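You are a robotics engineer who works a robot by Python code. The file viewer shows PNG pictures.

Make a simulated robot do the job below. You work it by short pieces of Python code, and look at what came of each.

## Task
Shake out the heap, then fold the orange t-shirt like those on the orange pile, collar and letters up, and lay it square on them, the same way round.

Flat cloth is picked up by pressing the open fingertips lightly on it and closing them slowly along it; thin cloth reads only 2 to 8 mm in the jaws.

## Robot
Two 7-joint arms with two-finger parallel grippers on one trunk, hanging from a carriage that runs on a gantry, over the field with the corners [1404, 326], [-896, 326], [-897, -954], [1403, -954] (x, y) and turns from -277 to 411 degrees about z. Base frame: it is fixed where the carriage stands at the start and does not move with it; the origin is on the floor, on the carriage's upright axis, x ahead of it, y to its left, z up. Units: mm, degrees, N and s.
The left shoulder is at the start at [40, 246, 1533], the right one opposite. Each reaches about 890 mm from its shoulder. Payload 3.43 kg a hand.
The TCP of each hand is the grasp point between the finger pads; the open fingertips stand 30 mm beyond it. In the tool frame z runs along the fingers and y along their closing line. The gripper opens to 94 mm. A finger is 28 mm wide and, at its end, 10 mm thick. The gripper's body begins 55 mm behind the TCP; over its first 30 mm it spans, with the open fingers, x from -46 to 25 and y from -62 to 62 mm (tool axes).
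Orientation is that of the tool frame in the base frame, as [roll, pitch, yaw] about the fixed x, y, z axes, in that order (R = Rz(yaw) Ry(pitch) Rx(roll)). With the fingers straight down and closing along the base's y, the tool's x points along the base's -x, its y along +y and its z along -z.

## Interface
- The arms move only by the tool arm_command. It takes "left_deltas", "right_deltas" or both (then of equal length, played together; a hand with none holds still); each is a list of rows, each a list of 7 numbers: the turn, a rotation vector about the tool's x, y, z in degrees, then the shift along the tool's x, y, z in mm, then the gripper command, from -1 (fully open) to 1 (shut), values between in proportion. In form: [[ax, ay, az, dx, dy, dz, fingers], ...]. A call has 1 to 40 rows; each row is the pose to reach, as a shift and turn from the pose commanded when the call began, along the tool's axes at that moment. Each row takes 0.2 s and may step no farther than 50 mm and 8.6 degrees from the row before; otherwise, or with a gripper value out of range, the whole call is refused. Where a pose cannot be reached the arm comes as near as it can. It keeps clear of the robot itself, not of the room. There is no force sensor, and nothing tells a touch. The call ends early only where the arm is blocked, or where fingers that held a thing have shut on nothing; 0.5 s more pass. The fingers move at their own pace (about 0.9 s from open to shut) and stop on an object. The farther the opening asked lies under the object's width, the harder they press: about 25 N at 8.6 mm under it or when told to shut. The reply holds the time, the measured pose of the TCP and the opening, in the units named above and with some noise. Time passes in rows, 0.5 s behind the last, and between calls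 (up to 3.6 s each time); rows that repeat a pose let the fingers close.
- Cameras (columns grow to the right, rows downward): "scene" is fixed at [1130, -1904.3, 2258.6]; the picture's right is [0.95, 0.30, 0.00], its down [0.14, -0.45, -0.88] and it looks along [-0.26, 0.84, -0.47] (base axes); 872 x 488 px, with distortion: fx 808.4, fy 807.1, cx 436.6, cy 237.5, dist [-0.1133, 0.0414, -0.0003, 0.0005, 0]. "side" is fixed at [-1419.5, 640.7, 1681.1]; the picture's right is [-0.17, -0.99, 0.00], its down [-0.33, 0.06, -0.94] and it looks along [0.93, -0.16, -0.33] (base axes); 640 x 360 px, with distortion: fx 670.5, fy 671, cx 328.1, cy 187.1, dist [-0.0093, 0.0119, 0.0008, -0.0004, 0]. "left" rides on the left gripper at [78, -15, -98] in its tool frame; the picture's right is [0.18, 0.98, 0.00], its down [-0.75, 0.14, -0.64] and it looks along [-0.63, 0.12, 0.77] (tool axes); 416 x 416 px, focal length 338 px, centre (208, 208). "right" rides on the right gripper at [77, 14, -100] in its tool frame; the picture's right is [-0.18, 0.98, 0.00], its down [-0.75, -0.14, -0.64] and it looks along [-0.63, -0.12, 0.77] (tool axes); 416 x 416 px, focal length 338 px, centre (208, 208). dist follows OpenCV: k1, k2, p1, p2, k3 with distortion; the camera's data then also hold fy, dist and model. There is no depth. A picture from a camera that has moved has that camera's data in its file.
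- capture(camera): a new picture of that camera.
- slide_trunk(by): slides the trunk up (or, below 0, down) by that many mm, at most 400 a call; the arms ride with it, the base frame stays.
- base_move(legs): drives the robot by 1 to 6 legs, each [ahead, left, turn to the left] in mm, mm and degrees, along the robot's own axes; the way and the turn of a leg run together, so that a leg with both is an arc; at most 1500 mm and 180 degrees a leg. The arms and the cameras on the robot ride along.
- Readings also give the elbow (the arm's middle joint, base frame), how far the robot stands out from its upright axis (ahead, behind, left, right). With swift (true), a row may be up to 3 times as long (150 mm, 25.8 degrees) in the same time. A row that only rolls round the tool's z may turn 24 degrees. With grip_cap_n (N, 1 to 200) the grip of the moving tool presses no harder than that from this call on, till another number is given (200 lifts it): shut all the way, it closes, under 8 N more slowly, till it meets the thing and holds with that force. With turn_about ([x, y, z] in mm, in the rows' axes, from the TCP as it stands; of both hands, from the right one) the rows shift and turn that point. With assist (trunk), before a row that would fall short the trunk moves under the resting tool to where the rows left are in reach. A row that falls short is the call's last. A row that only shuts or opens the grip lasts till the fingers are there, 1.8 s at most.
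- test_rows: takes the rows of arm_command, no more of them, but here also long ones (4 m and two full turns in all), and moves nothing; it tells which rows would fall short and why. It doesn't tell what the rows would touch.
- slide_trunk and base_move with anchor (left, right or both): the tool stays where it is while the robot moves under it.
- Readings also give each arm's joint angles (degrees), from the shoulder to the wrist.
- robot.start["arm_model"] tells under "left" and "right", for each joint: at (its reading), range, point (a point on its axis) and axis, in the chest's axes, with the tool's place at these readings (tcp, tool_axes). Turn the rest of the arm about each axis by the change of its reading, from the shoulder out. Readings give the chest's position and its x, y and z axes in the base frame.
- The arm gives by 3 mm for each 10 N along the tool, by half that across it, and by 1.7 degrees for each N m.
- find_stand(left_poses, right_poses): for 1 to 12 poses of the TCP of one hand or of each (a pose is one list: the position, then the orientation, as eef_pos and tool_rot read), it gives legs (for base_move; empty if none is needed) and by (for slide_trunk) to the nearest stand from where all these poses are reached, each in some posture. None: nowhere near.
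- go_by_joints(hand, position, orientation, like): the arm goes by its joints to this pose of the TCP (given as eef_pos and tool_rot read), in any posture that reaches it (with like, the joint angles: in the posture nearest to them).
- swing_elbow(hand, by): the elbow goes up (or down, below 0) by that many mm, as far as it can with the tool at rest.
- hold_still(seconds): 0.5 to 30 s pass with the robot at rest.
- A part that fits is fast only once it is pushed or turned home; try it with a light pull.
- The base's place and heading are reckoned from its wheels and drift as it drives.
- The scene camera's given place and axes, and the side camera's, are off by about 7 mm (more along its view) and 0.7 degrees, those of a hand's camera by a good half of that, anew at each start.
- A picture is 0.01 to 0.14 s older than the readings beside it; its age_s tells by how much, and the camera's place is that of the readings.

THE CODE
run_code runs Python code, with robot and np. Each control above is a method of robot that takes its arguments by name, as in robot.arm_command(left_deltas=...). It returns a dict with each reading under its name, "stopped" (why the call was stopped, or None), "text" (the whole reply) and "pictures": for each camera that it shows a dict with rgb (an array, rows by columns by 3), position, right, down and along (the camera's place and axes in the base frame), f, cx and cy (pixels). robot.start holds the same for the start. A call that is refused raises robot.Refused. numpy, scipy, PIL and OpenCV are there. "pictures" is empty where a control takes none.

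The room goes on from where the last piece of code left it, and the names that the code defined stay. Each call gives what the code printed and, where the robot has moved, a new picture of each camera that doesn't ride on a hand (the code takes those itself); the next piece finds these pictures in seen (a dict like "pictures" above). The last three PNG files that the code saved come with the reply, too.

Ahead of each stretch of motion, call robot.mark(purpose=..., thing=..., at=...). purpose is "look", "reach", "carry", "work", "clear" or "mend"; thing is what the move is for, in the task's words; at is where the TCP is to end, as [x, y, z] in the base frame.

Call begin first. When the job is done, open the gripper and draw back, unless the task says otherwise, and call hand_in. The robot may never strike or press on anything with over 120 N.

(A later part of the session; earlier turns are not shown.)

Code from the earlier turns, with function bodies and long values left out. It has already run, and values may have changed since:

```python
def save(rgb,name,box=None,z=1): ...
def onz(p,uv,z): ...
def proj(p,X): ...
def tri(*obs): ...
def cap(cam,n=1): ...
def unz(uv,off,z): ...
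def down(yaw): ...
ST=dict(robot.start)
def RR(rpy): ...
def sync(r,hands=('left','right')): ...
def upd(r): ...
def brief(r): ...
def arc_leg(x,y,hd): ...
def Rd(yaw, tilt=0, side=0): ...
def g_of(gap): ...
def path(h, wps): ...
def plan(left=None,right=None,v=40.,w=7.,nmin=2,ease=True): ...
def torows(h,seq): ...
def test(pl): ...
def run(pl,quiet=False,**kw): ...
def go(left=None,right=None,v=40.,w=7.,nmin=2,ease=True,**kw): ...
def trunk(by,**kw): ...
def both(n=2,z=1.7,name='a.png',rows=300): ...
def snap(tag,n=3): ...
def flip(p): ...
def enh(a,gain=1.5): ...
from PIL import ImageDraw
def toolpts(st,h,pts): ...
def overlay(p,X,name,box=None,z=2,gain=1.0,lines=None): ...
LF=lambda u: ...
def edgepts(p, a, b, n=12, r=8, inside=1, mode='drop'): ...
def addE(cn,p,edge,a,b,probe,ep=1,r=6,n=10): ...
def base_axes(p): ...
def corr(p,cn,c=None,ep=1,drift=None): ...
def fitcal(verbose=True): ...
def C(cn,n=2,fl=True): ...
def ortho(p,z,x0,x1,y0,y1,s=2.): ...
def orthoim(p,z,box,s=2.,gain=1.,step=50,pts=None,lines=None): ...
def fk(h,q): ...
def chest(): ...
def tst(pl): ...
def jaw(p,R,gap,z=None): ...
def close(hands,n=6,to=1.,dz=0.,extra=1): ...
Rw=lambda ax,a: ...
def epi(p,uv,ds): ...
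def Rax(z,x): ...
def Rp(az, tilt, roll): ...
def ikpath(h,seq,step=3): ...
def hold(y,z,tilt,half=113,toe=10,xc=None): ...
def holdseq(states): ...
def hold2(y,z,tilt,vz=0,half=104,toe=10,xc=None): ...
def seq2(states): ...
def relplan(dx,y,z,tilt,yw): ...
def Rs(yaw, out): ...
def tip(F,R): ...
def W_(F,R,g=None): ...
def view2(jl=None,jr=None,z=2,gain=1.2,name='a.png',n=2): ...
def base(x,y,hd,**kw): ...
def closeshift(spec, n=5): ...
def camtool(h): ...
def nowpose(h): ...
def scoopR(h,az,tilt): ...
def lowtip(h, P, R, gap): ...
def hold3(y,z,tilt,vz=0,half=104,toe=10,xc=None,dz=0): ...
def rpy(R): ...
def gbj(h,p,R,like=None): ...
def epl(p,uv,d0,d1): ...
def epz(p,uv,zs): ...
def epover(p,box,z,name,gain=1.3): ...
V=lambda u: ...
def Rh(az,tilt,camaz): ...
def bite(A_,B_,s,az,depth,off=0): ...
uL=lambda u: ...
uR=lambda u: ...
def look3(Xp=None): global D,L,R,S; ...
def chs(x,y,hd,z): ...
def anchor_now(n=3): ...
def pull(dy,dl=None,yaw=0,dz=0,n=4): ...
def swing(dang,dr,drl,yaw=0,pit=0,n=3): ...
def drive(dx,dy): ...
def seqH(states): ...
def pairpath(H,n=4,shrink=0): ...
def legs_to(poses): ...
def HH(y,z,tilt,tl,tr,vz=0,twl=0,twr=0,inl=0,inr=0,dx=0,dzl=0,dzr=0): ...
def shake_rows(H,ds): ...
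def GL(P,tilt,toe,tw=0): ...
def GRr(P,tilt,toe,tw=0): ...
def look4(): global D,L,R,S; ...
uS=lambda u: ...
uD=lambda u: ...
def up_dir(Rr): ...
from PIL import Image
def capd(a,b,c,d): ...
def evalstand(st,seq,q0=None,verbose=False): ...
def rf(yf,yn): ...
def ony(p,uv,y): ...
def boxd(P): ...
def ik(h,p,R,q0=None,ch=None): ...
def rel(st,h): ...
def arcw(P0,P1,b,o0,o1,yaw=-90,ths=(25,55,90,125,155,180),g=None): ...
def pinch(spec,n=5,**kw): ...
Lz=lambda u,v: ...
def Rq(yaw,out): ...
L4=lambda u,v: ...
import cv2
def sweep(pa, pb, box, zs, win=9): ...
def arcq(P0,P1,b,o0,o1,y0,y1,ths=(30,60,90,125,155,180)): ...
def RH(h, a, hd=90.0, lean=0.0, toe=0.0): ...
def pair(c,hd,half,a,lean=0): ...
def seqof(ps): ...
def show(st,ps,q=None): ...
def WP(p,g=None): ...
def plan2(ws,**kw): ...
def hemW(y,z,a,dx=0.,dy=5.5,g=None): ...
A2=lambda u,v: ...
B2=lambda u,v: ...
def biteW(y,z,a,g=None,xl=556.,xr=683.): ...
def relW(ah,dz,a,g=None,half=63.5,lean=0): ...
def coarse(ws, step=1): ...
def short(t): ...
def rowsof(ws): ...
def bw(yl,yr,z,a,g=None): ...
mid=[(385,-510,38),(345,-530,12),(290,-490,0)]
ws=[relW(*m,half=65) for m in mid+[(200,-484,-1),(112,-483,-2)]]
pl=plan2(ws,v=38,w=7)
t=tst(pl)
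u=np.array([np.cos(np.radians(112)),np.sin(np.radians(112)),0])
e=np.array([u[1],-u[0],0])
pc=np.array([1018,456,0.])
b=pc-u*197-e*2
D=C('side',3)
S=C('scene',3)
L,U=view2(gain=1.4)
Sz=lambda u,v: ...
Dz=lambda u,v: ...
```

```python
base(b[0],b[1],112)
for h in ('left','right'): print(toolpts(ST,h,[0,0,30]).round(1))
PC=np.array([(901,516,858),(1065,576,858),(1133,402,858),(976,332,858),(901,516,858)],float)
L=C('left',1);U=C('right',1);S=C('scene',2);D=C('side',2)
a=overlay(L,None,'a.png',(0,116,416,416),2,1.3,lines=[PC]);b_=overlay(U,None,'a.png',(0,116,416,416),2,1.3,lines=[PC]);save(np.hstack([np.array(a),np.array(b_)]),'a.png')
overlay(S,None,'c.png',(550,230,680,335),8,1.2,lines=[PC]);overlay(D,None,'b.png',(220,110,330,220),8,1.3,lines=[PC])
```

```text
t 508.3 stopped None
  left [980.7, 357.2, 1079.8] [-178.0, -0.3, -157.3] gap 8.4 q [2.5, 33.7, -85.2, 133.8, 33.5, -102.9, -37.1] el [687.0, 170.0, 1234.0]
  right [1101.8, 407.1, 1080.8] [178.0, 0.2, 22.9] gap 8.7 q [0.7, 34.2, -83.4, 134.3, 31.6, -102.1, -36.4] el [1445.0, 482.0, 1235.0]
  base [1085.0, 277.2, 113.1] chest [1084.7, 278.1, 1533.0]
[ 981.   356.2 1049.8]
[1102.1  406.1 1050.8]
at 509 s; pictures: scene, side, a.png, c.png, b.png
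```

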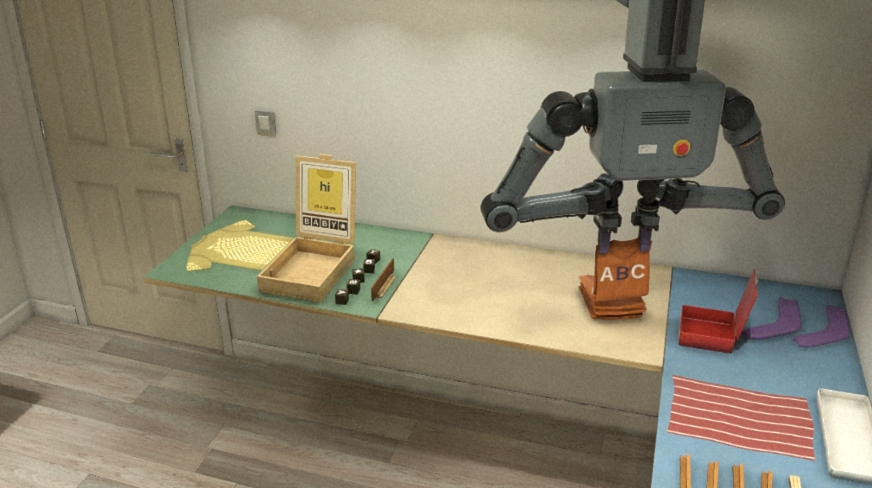

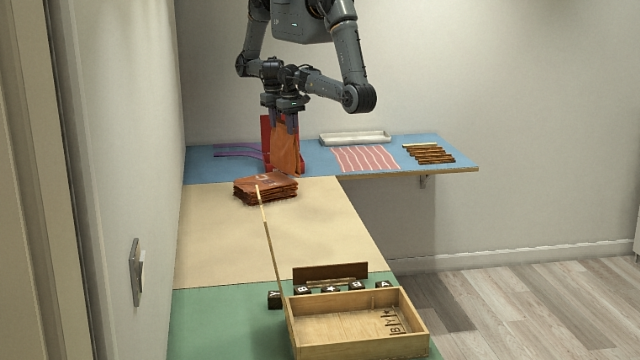

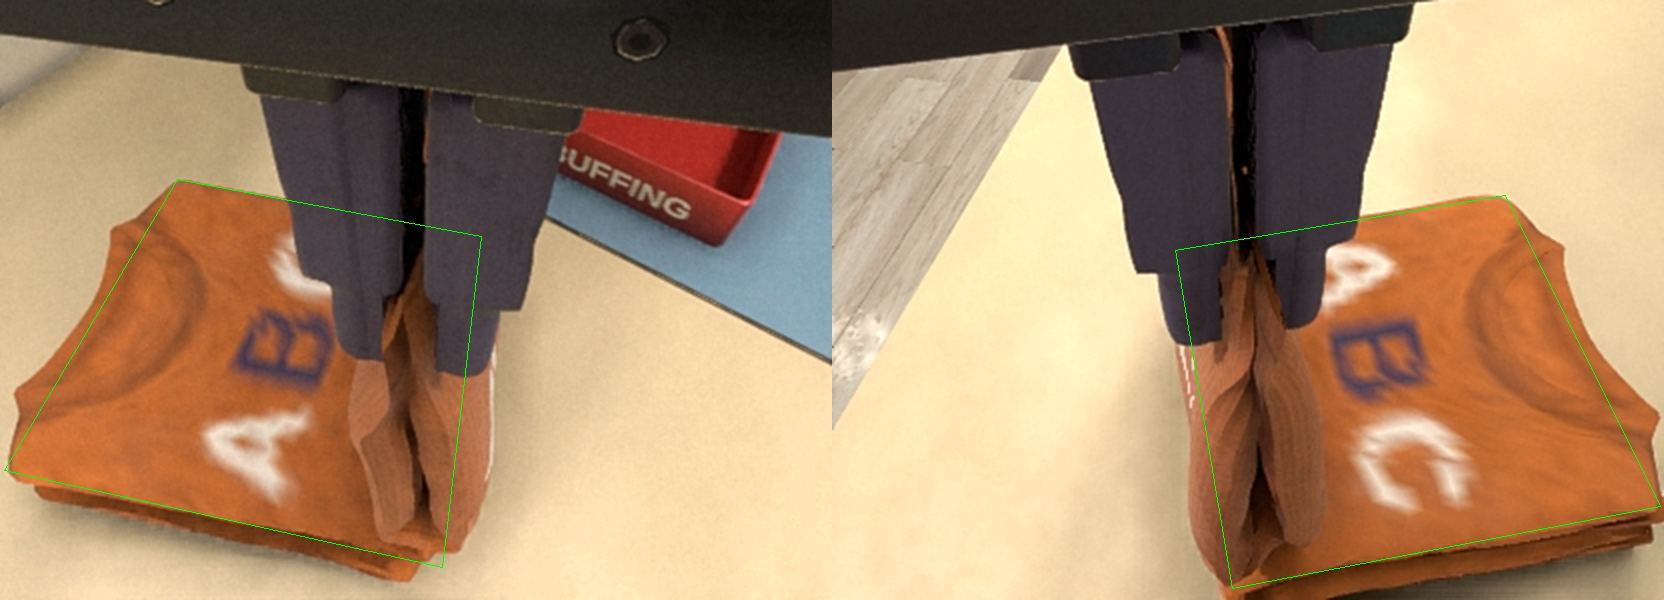

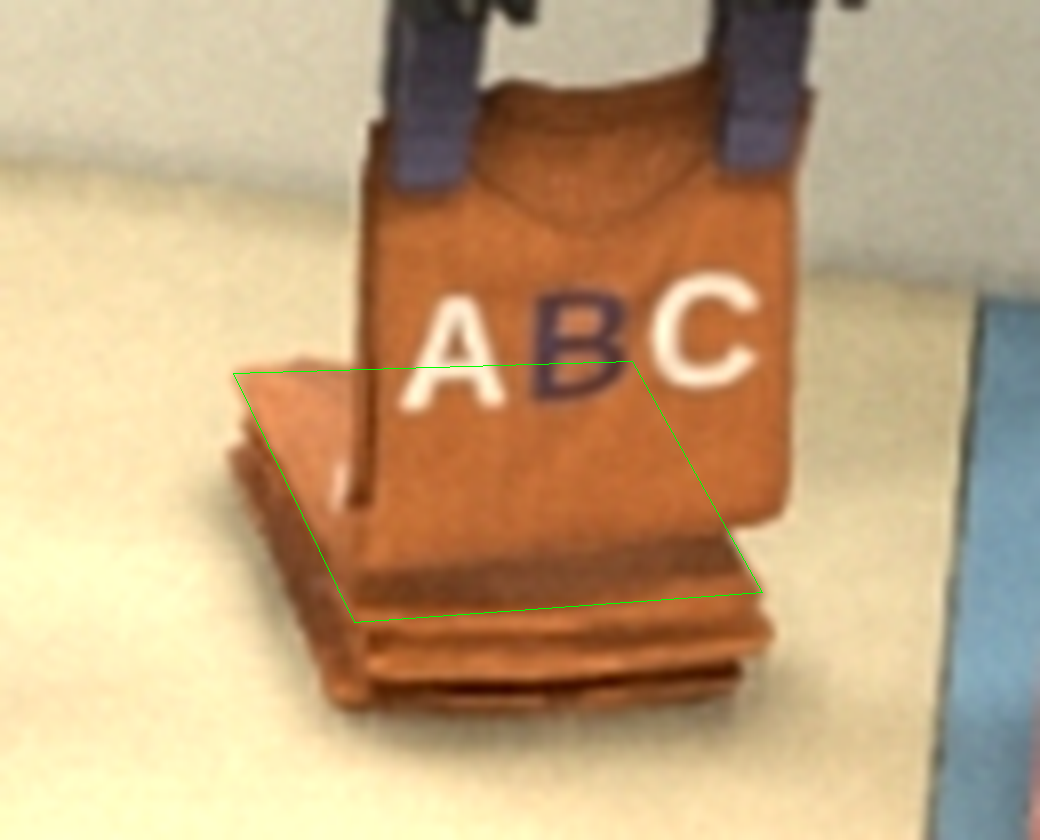

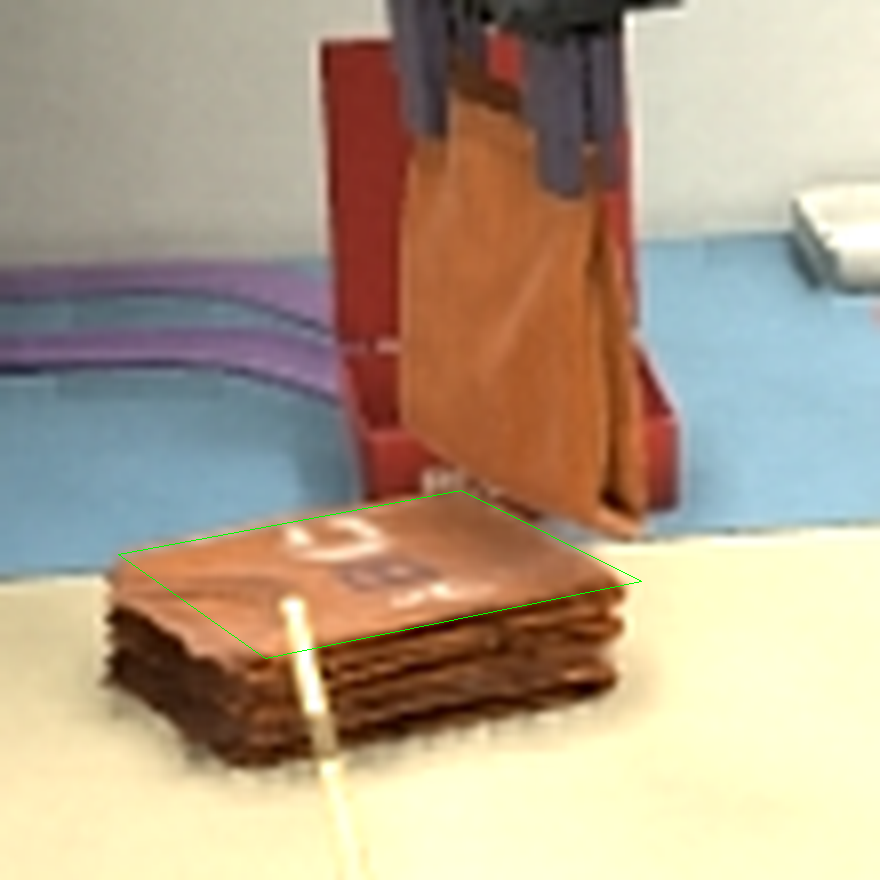

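```python
L=C('left',3);U=C('right',3);S=C('scene',3);D=C('side',3)
def se(X): X=np.array(X,float)-pc; return np.array([X@e,X@u,X[2]]).round(1)
for nm,a,b_ in [('neckL',(16,388),(1563,248)),('neckR',(112,228),(1657,415)),('cornerL',(8,468),(1505,197)),('cornerR',(177,181),(1662,505)),('B top-left',(233,372),(1412,322)),('A apex',(205,435),(1394,268))]:
    X,r=tri((L,A2(*a)),(U,B2(*b_))); print(nm,se(X),r)
print('tips',[se(toolpts(ST,h,[0,0,30])) for h in ('left','right')],'chest',se(ST['chest position']))
def pileview(p,z,s=3.,box=(-130,130,-140,140),gain=1.3,lines=None):
    xs=np.arange(box[0],box[1],1/s);ys=np.arange(box[3],box[2],-1/s); E,Uu=np.meshgrid(xs,ys)
    X=pc+E[...,None]*e+Uu[...,None]*u+[0,0,z]; uv=np.array(proj(p,X.reshape(-1,3))).reshape(len(ys),len(xs),2).astype(np.float32)
    im=cv2.remap(p['rgb'].astype(np.float32),uv[...,0],uv[...,1],cv2.INTER_CUBIC); im=Image.fromarray(np.clip(im*gain,0,255).astype(np.uint8)); dr=ImageDraw.Draw(im)
    f=lambda a,b:((a-box[0])*s,(box[3]-b)*s)
    for a in range(-120,121,20):
        dr.text((f(a,0)[0],0),str(a),fill=(0,0,255)); dr.text((0,f(0,a)[1]),str(a),fill=(0,0,255))
        for b in range(-120,121,20):
            x,y=f(a,b); dr.line([x-3,y,x+3,y],fill=(0,0,255)); dr.line([x,y-3,x,y+3],fill=(0,0,255))
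    for l in lines or []: dr.line([f(*q[:2]) for q in l],fill=(0,255,0))
    return np.array(im)
save(np.hstack([pileview(L,858),pileview(U,858)]),'a.png')
overlay(D,None,'b.png',(220,110,330,220),8,1.3)
```

```text
neckL [-48.2 119.8 851.4] [0.2, 0.2]
neckR [ 50.1 118.4 852.3] [0.3, 0.3]
cornerL [-84.6  98.7 858.6] [0.0, 0.0]
cornerR [ 88.2  94.8 857.3] [0.6, 0.6]
B top-left [-18.8  19.7 852.4] [0.4, 0.4]
A apex [-51.9  20.4 854.4] [0.1, 0.1]
tips [array([ -71.7,  -78.7, 1049.8]), array([  59.3,  -77.8, 1050.8])] chest [  -4.8 -189.9 1533. ]
at 509 s; pictures: a.png, b.png
```

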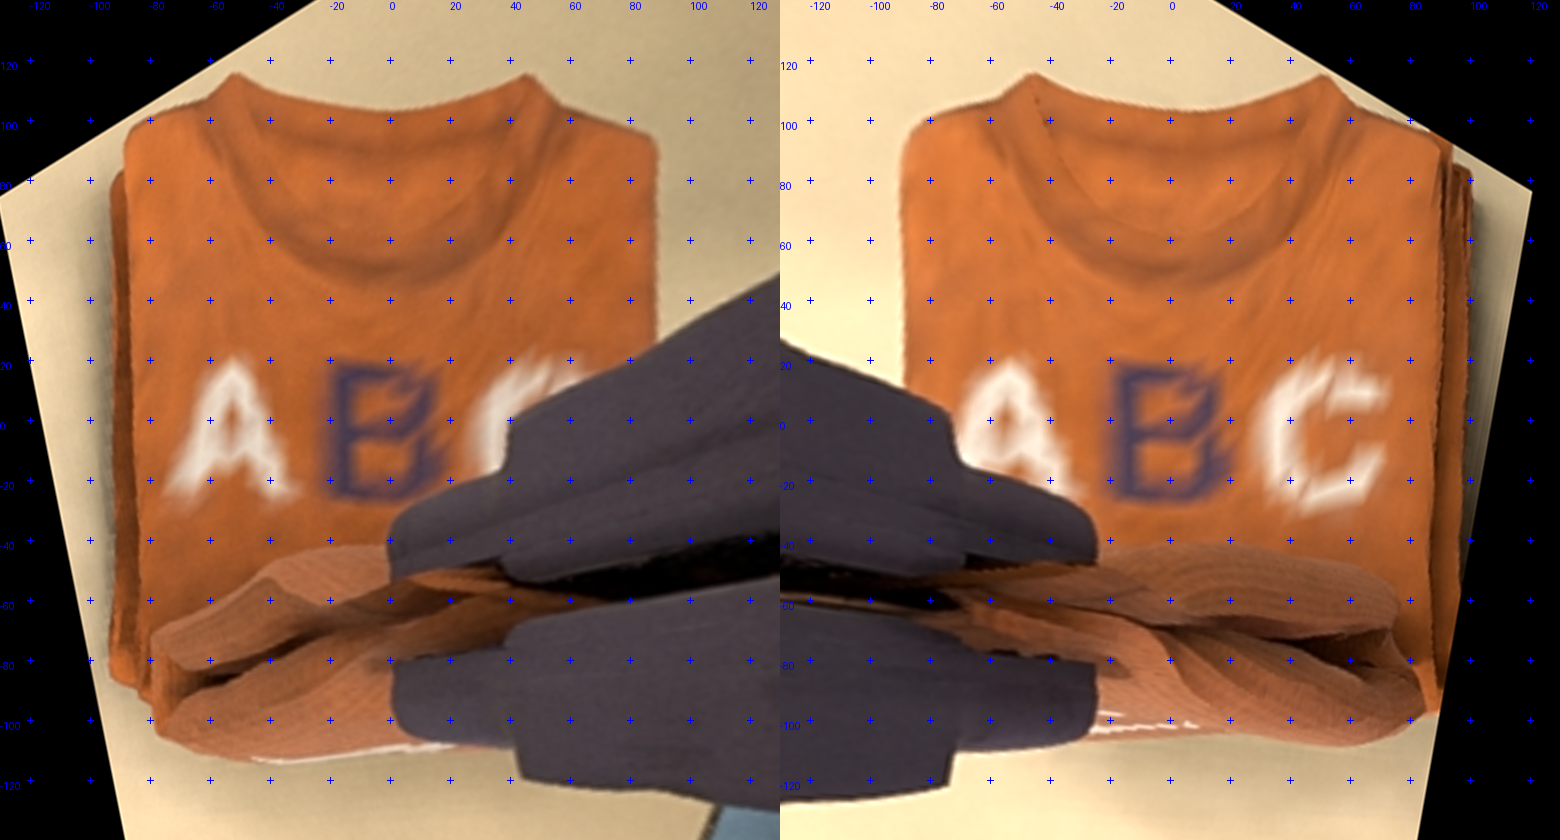

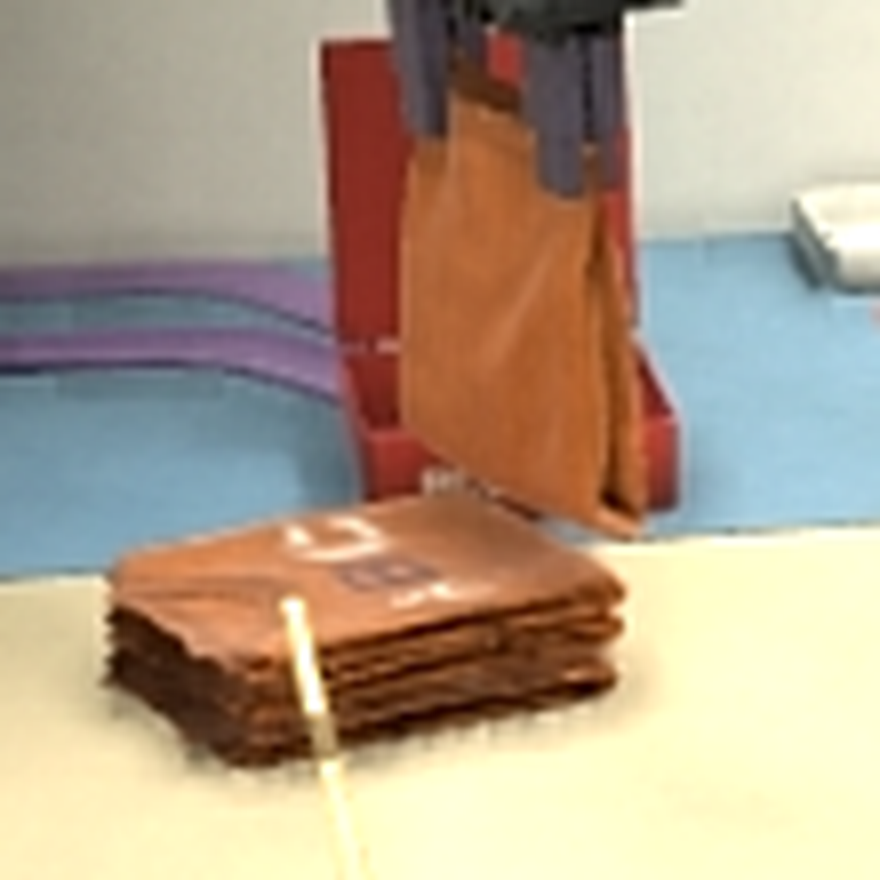

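```python
def layW(s,z,a,g=None,e0=-1.5,rot=1.):
    # rot: share of the 2 degree correction; the left hand leads along the packet's length
    out={}
    d=np.array([np.sin(np.radians(min(90,-a*2.3))),np.cos(np.radians(min(90,-a*2.3)))]) if a<0 else np.array([0,1.])
    for h,sg in (('left',-1),('right',1)):
        F=pc+e*(e0+sg*65.3)+u*(s-sg*2.2*rot*d[0])+[0,0,z-sg*2.2*rot*d[1]]
        out[h]=W_(F,RH(h,a,112-1.0*rot),g)
    return out
lay=[layW(-90,1038,-2),layW(-91,1022,-2),layW(-50,1011,-6),layW(0,986,-14),layW(38,946,-24),layW(59,905,-33),layW(68,876,-38)]
ret=[layW(54,887,-38),layW(78,907,-35),layW(105,935,-27),layW(120,985,-14)]
print(short(tst(plan2(lay,v=24,w=6))),len(plan2(lay,v=24,w=6)['left']))
print(short(tst(coarse(lay+ret,3))))
```

```text
left row 13  the arm would meet the robot's body 7.0 mm and 1.0 13
left row 21  the arm would meet the robot's body 7.0 mm and 1.0
at 509 s; pictures: scene, side
```

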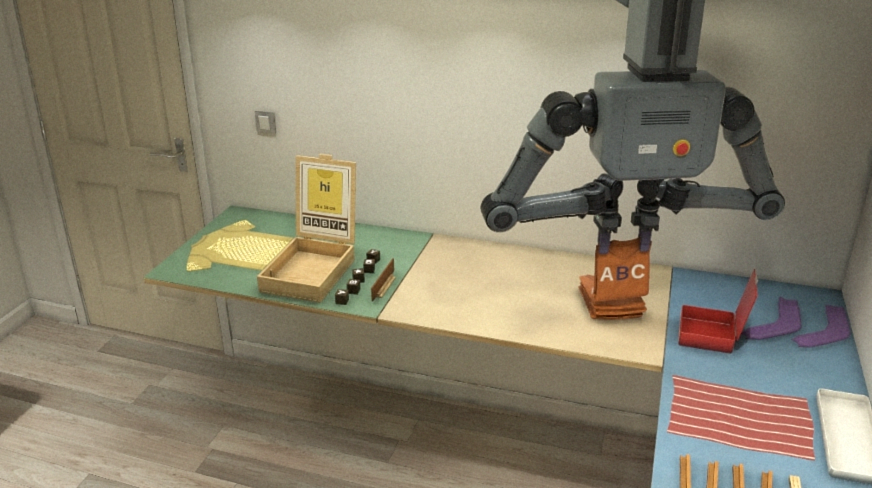

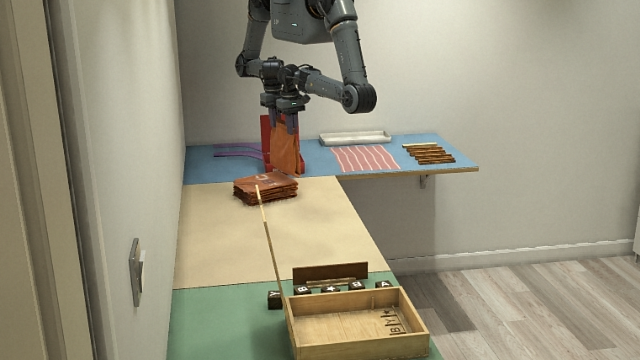

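```python
lay=[layW(-90,1038,-2),layW(-91,1022,-2),layW(-50,1011,-6),layW(0,986,-14),layW(38,946,-23),layW(58,906,-30),layW(67,877,-33)]
ret=[layW(53,886,-33),layW(78,907,-31),layW(105,935,-24),layW(120,985,-12)]
t1=short(tst(plan2(lay,v=24,w=6)));t2=short(tst(coarse(lay+ret,3))); print(t1,t2)
assert t1=='OK' and t2=='OK'
pl=plan2(lay[:-1],v=[14,12,20,22,22,20],w=6); print(len(pl['left'])); run(pl)
L=C('left',2);U=C('right',2);S=C('scene',3);D=C('side',3)
save(np.hstack([np.array(overlay(p,None,'a.png',(0,116,416,416),2,1.3)) for p in (L,U)]),'a.png')
overlay(S,None,'c.png',(550,230,680,335),8,1.2,lines=[PC]);overlay(D,None,'b.png',(215,135,325,220),10,1.3)
```

```text
OK OK
14
left err [0.2 0.2 0.3] 0.2
right err [ 0.4 -0.2  0.1] 0.1
t 512.2 stopped None
  left [928.4, 500.9, 933.1] [-150.2, 0.1, -158.9] gap 8.4 q [-1.3, -4.5, -32.9, 78.0, 36.5, -108.4, -95.6] el [875.0, 253.0, 1196.0]
  right [1051.2, 545.6, 931.3] [150.1, 0.0, 21.0] gap 8.7 q [-4.1, -3.9, -29.1, 80.9, 34.3, -108.0, -93.2] el [1260.0, 399.0, 1195.0]
  base [1085.2, 277.4, 113.1] chest [1084.9, 278.2, 1533.3]
at 513 s; pictures: scene, side, a.png, c.png, b.png
```

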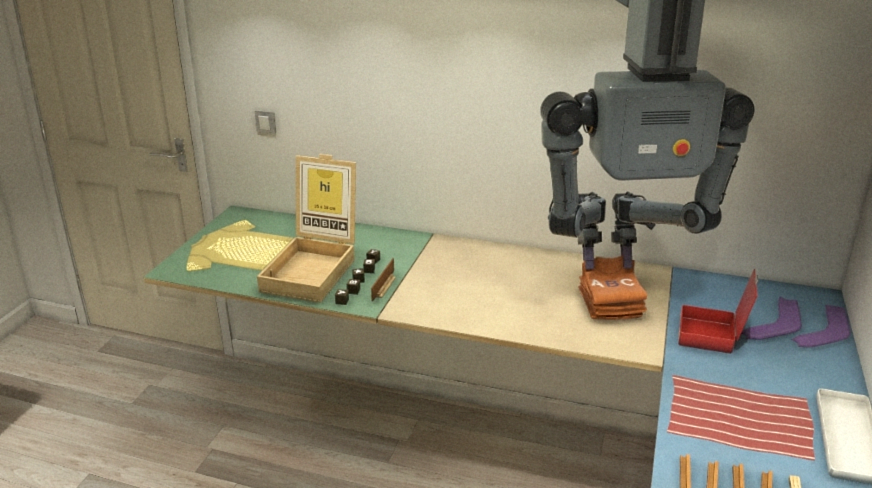

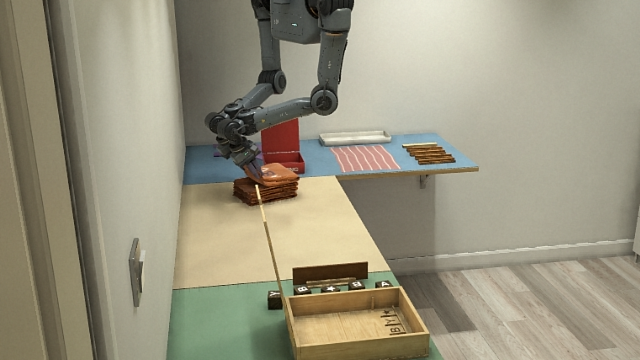

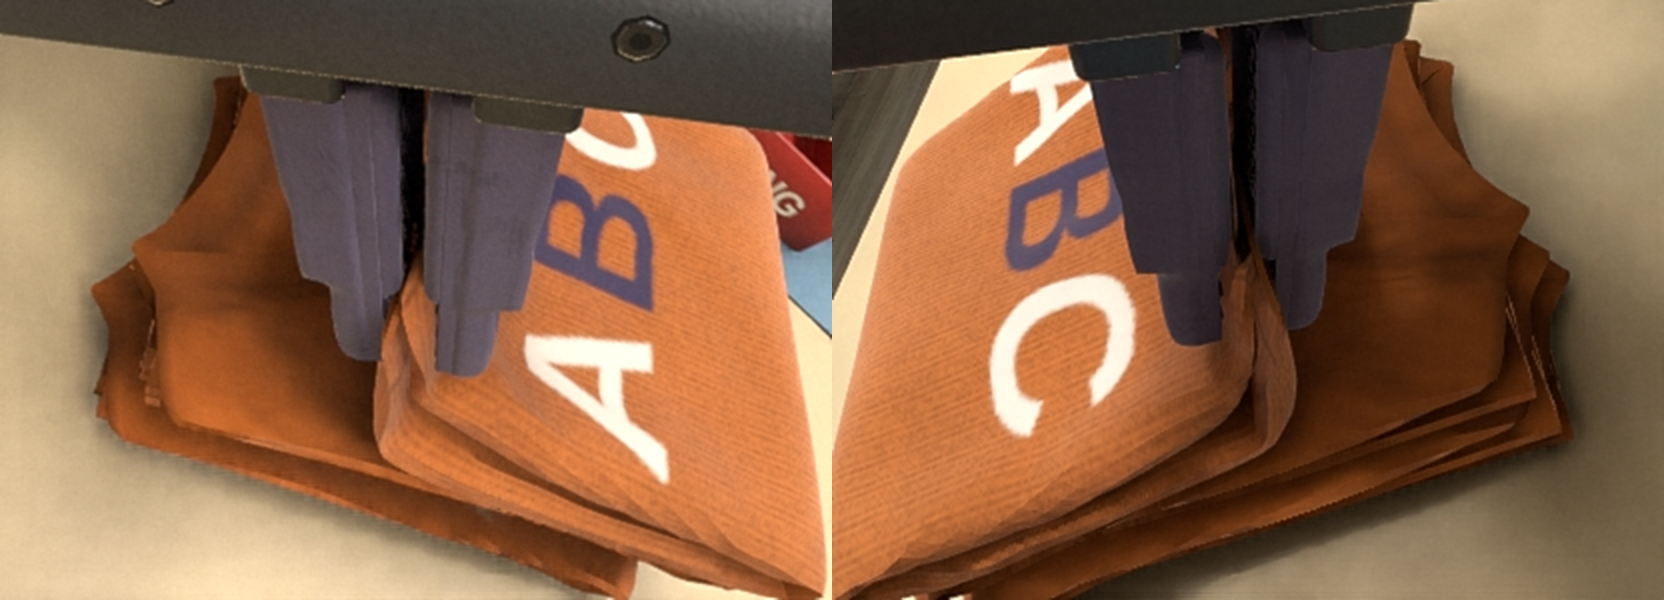

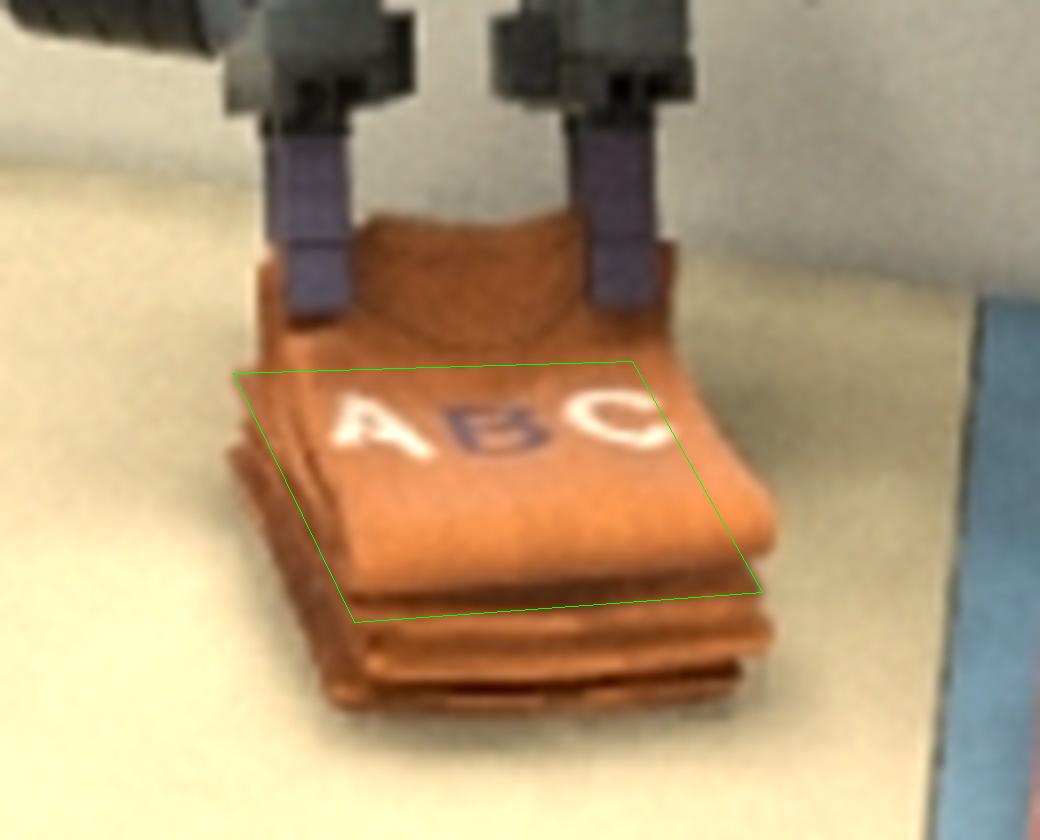

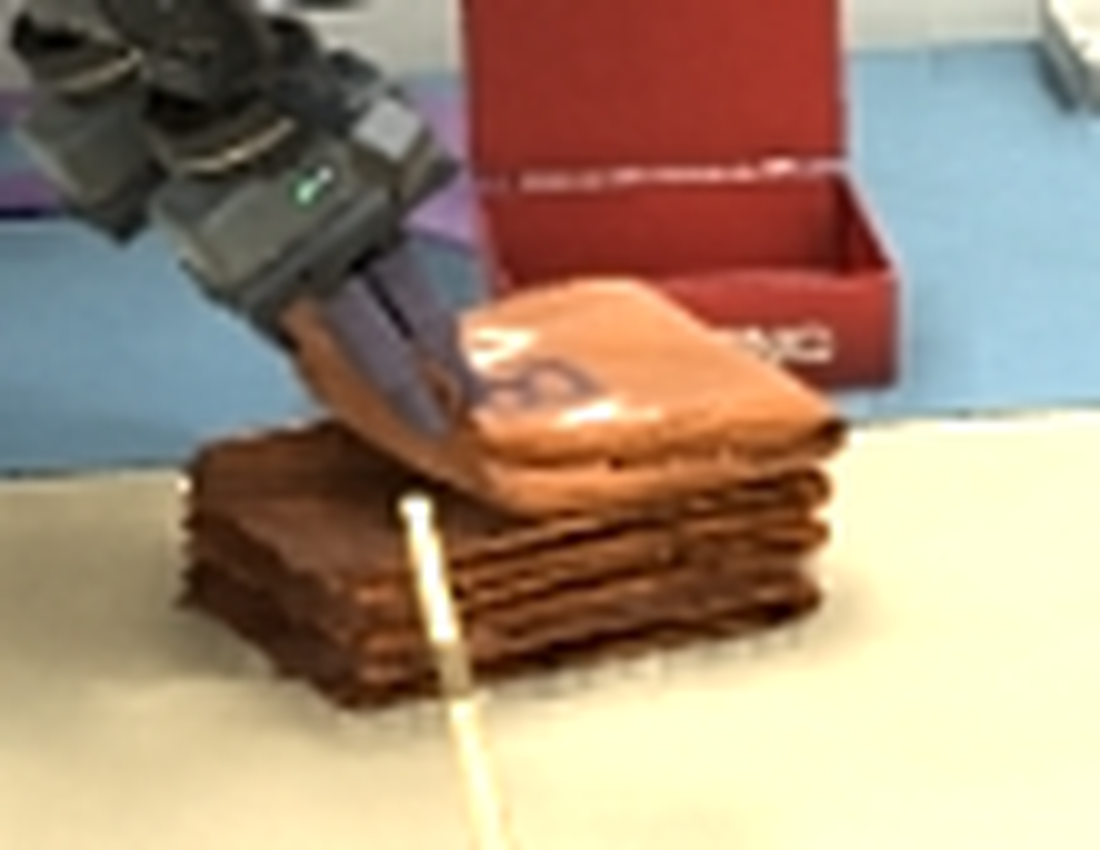

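```python
Sz=lambda u_,v:unz((u_,v),(550,230),8); Dz=lambda u_,v:unz((u_,v),(215,135),10)
for nm,a,b_ in [('pk NL',(352,575),(845,428)),('pk NR',(772,505),(628,283)),('pile NL',(365,622),(829,485)),('2nd NL',(368,668),(829,540))]:
    X,r=tri((S,Sz(*a)),(D,Dz(*b_))); print(nm,se(X),r)
for nm,a,b_ in [('A apex',(525,345),(1010,80)),('B',(655,312),(1015,178)),('neckL',(132,247),(1407,55))]:
    X,r=tri((L,A2(*a)),(U,B2(*b_))); print(nm,se(X),r)
X,r=tri((L,A2(826,592)),(D,Dz(845,428)));print('NL',se(X),r)
X,r=tri((L,A2(765,150)),(S,Sz(772,505)));print('NR',se(X),r)
X,r=tri((U,B2(910,155)),(S,Sz(352,570)));print('NL2',se(X),r)
save(np.hstack([pileview(L,882),pileview(U,882)]),'a.png')
```

```text
pk NL [-87.2 -96.  878.8] [0.1, 0.1]
pk NR [ 84.5 -92.2 895.8] [3.5, 3.5]
pile NL [-78.8 -93.1 854.1] [0.0, 0.0]
2nd NL [-75.8 -93.7 831.4] [0.7, 0.7]
A apex [-50.4   4.9 898.7] [18.2, 18.2]
B [-24.9 -25.3 891.1] [0.4, 0.4]
neckL [-41.6 116.7 832. ] [4.5, 4.5]
NL [-84.2 -98.5 879.3] [1.8, 1.8]
NR [ 83.7 -93.  897.6] [2.6, 2.6]
NL2 [-88.6 -97.2 882.4] [0.7, 0.7]
at 513 s; pictures: a.png
```

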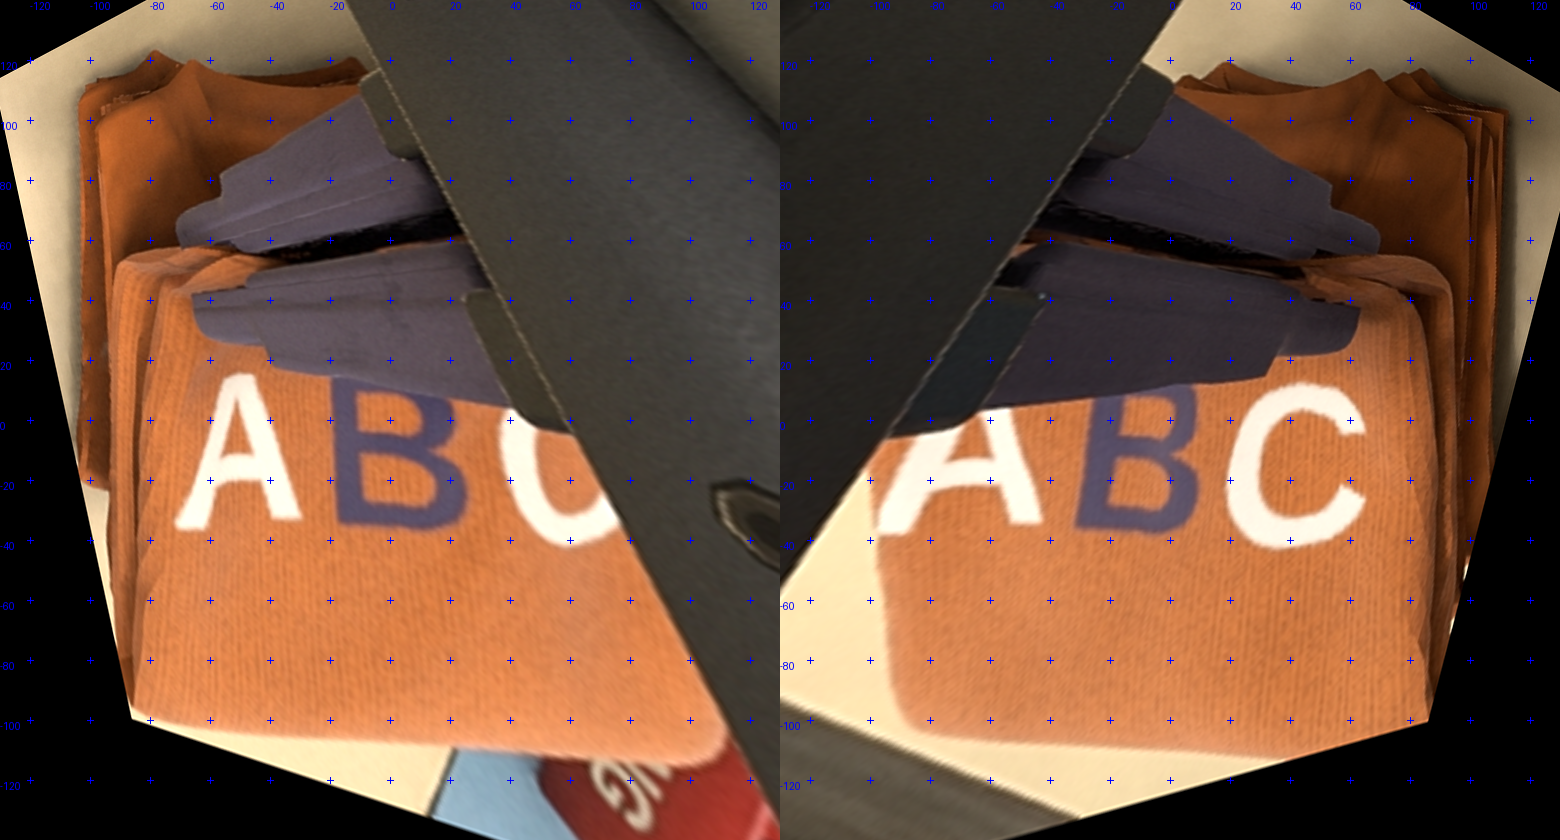

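```python
k=dict(e0=-0.5,rot=0.4)
fin=[layW(66,890,-32,**k),layW(70,877,-33,**k)]
pl=plan2(fin,v=12); t=short(tst(pl)); print(t); assert t=='OK'; run(pl)
robot.mark(purpose='clear',thing='folded orange t-shirt on the pile',at=[float(v) for v in (pc+u*127+[0,0,1014]).round()])
# open: the far (under) finger stays where it is
g42=g_of(42); c=np.array([-np.cos(np.radians(33)),np.sin(np.radians(33))])
ws=[layW(70+c[0]*s,877+c[1]*s,-33,g42,**k) for s in (2,8,14,15)]
pl=rowsof(ws); t=short(tst(pl)); print(t); assert t=='OK'; run(pl,grip_cap_n=200)
L,U=view2(gain=1.3); D=C('side',3); overlay(D,None,'b.png',(215,135,325,220),10,1.3)
ret=[layW(72,896,-32,**k),layW(92,915,-28,**k),layW(110,942,-21,**k),layW(118,985,-11,**k)]
print(short(tst(plan2(ret,v=[12,18,25,30],w=6))))
```

```text
OK
left err [0.4 0.4 0.5] 0.2
right err [-0.4  0.8  1. ] 0.3
t 514.7 stopped None
  left [924.8, 512.6, 902.9] [-147.1, -0.2, -158.5] gap 8.4 q [2.7, -9.1, -27.1, 65.6, 33.9, -104.0, -97.0] el [888.0, 286.0, 1202.9]
  right [1045.8, 560.4, 902.9] [146.9, 0.3, 21.5] gap 8.7 q [0.5, -8.0, -23.5, 69.1, 31.5, -104.5, -95.6] el [1229.0, 417.0, 1200.0]
  base [1085.2, 277.4, 113.1] chest [1084.8, 278.5, 1533.3]
OK
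left err [ 0.6 -1.1  0.1] 0.2
right err [-0.3  0.1  0.5] 0.2
t 515.8 stopped None
  left [929.7, 499.5, 910.6] [-147.1, -0.2, -158.5] gap 42.5 q [0.3, -7.5, -29.2, 70.2, 34.6, -106.0, -96.2] el [886.0, 269.0, 1200.0]
  right [1050.6, 548.0, 910.6] [146.9, -0.2, 21.5] gap 41.9 q [-1.7, -6.5, -25.8, 73.1, 32.1, -106.3, -94.3] el [1241.0, 408.0, 1198.0]
  base [1085.2, 277.4, 113.1] chest [1084.9, 278.3, 1533.3]
OK
at 516 s; pictures: scene, side, a.png, b.png
```

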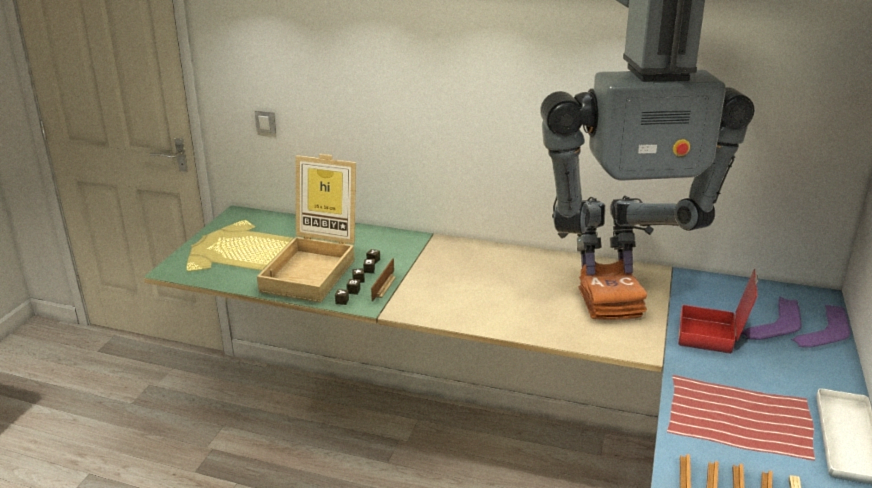

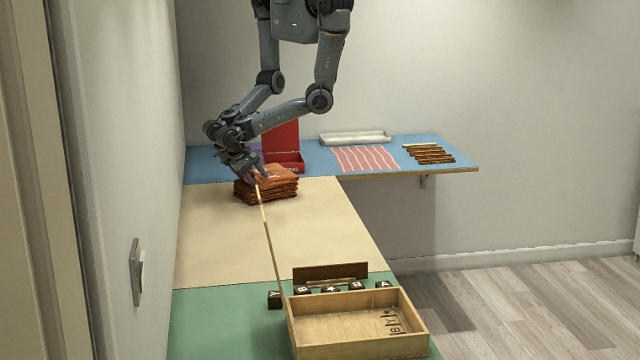

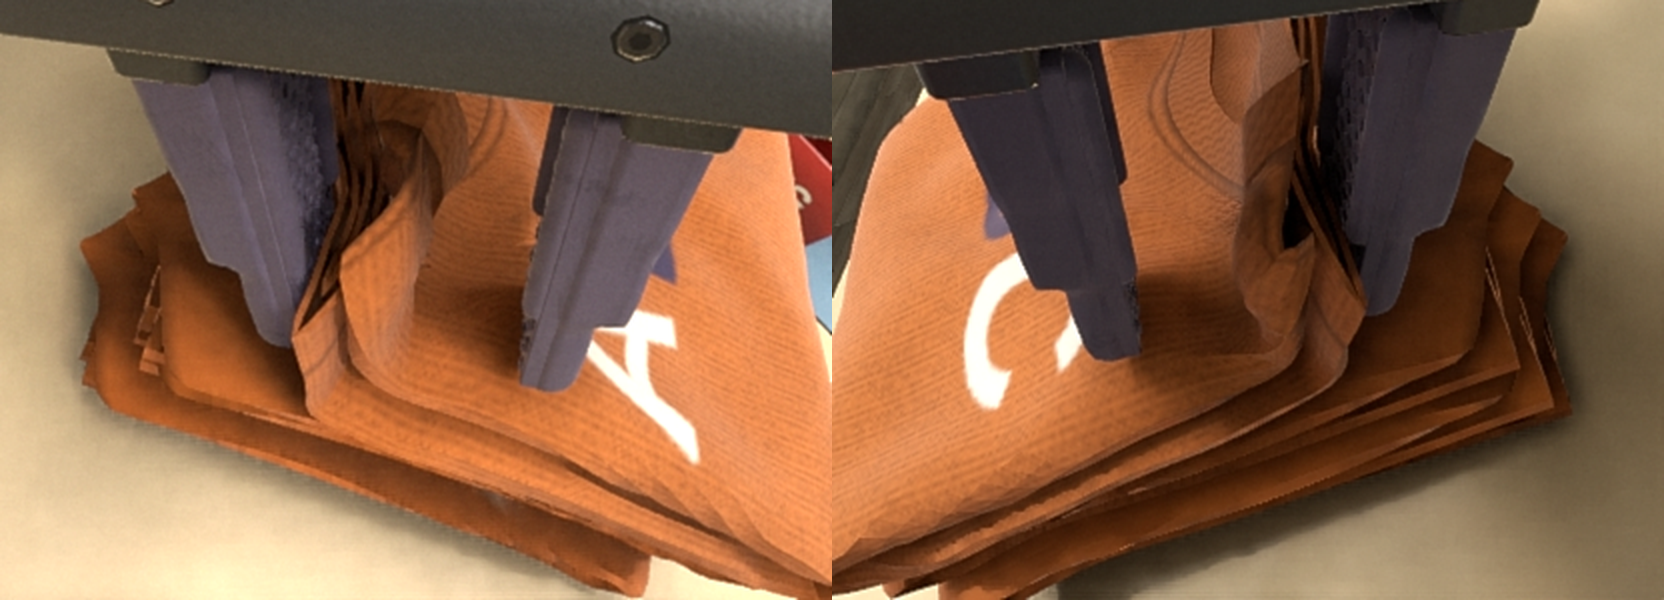

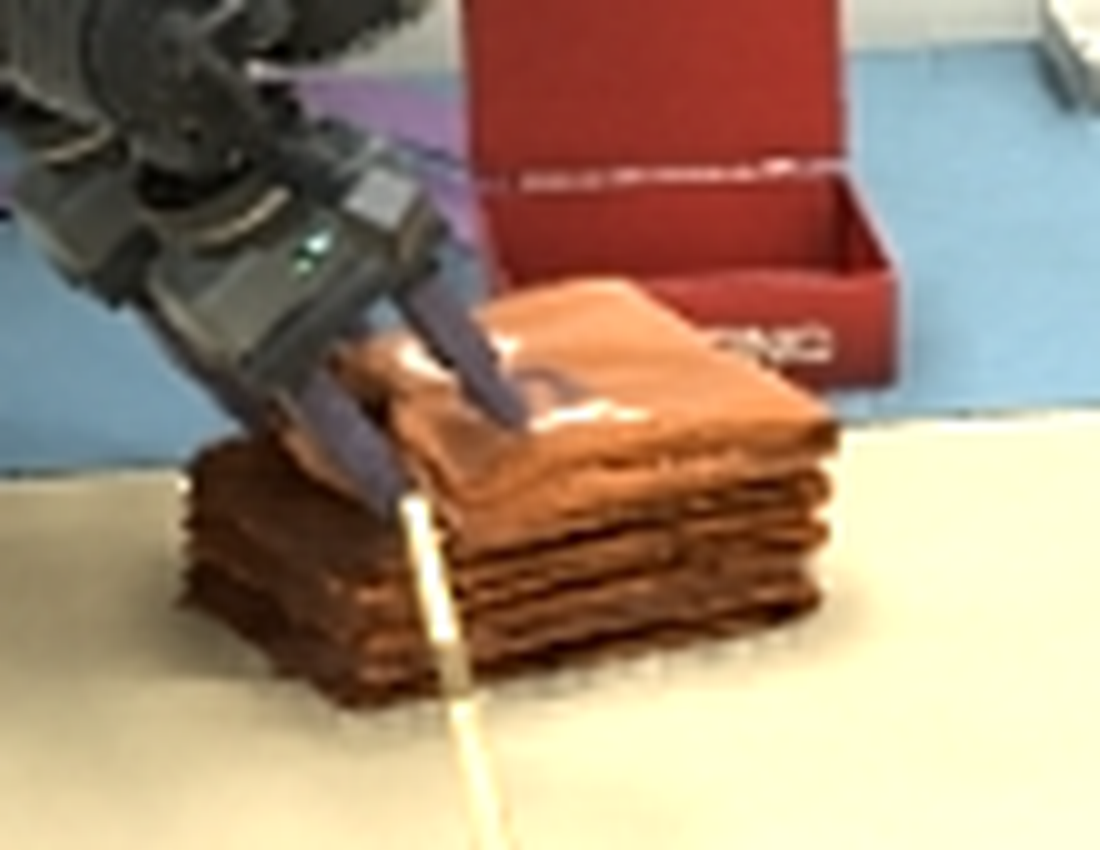

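```python
run(plan2(ret,v=[12,18,25,30],w=6))
L=C('left',3);U=C('right',3);S=C('scene',4);D=C('side',4)
save(np.hstack([np.array(overlay(p,None,'a.png',(0,116,416,416),2,1.3)) for p in (L,U)]),'a.png')
overlay(S,None,'c.png',(550,230,680,335),8,1.2);overlay(D,None,'b.png',(215,135,325,220),10,1.3)
```

```text
left err [ 0.9 -1.2 -0. ] 0.2
right err [0.3 0.3 0.4] 0.2
t 517.7 stopped None
  left [911.4, 545.2, 1015.2] [-169.1, -0.2, -158.5] gap 42.5 q [0.8, 5.6, -44.0, 99.2, 40.3, -108.3, -87.4] el [822.0, 240.0, 1194.0]
  right [1032.2, 595.0, 1014.1] [168.9, 0.1, 21.4] gap 41.9 q [-1.6, 6.3, -40.2, 101.2, 38.9, -108.0, -86.7] el [1306.0, 431.0, 1193.0]
  base [1085.2, 277.4, 113.1] chest [1084.9, 278.3, 1532.7]
at 518 s; pictures: scene, side, a.png, c.png, b.png
```

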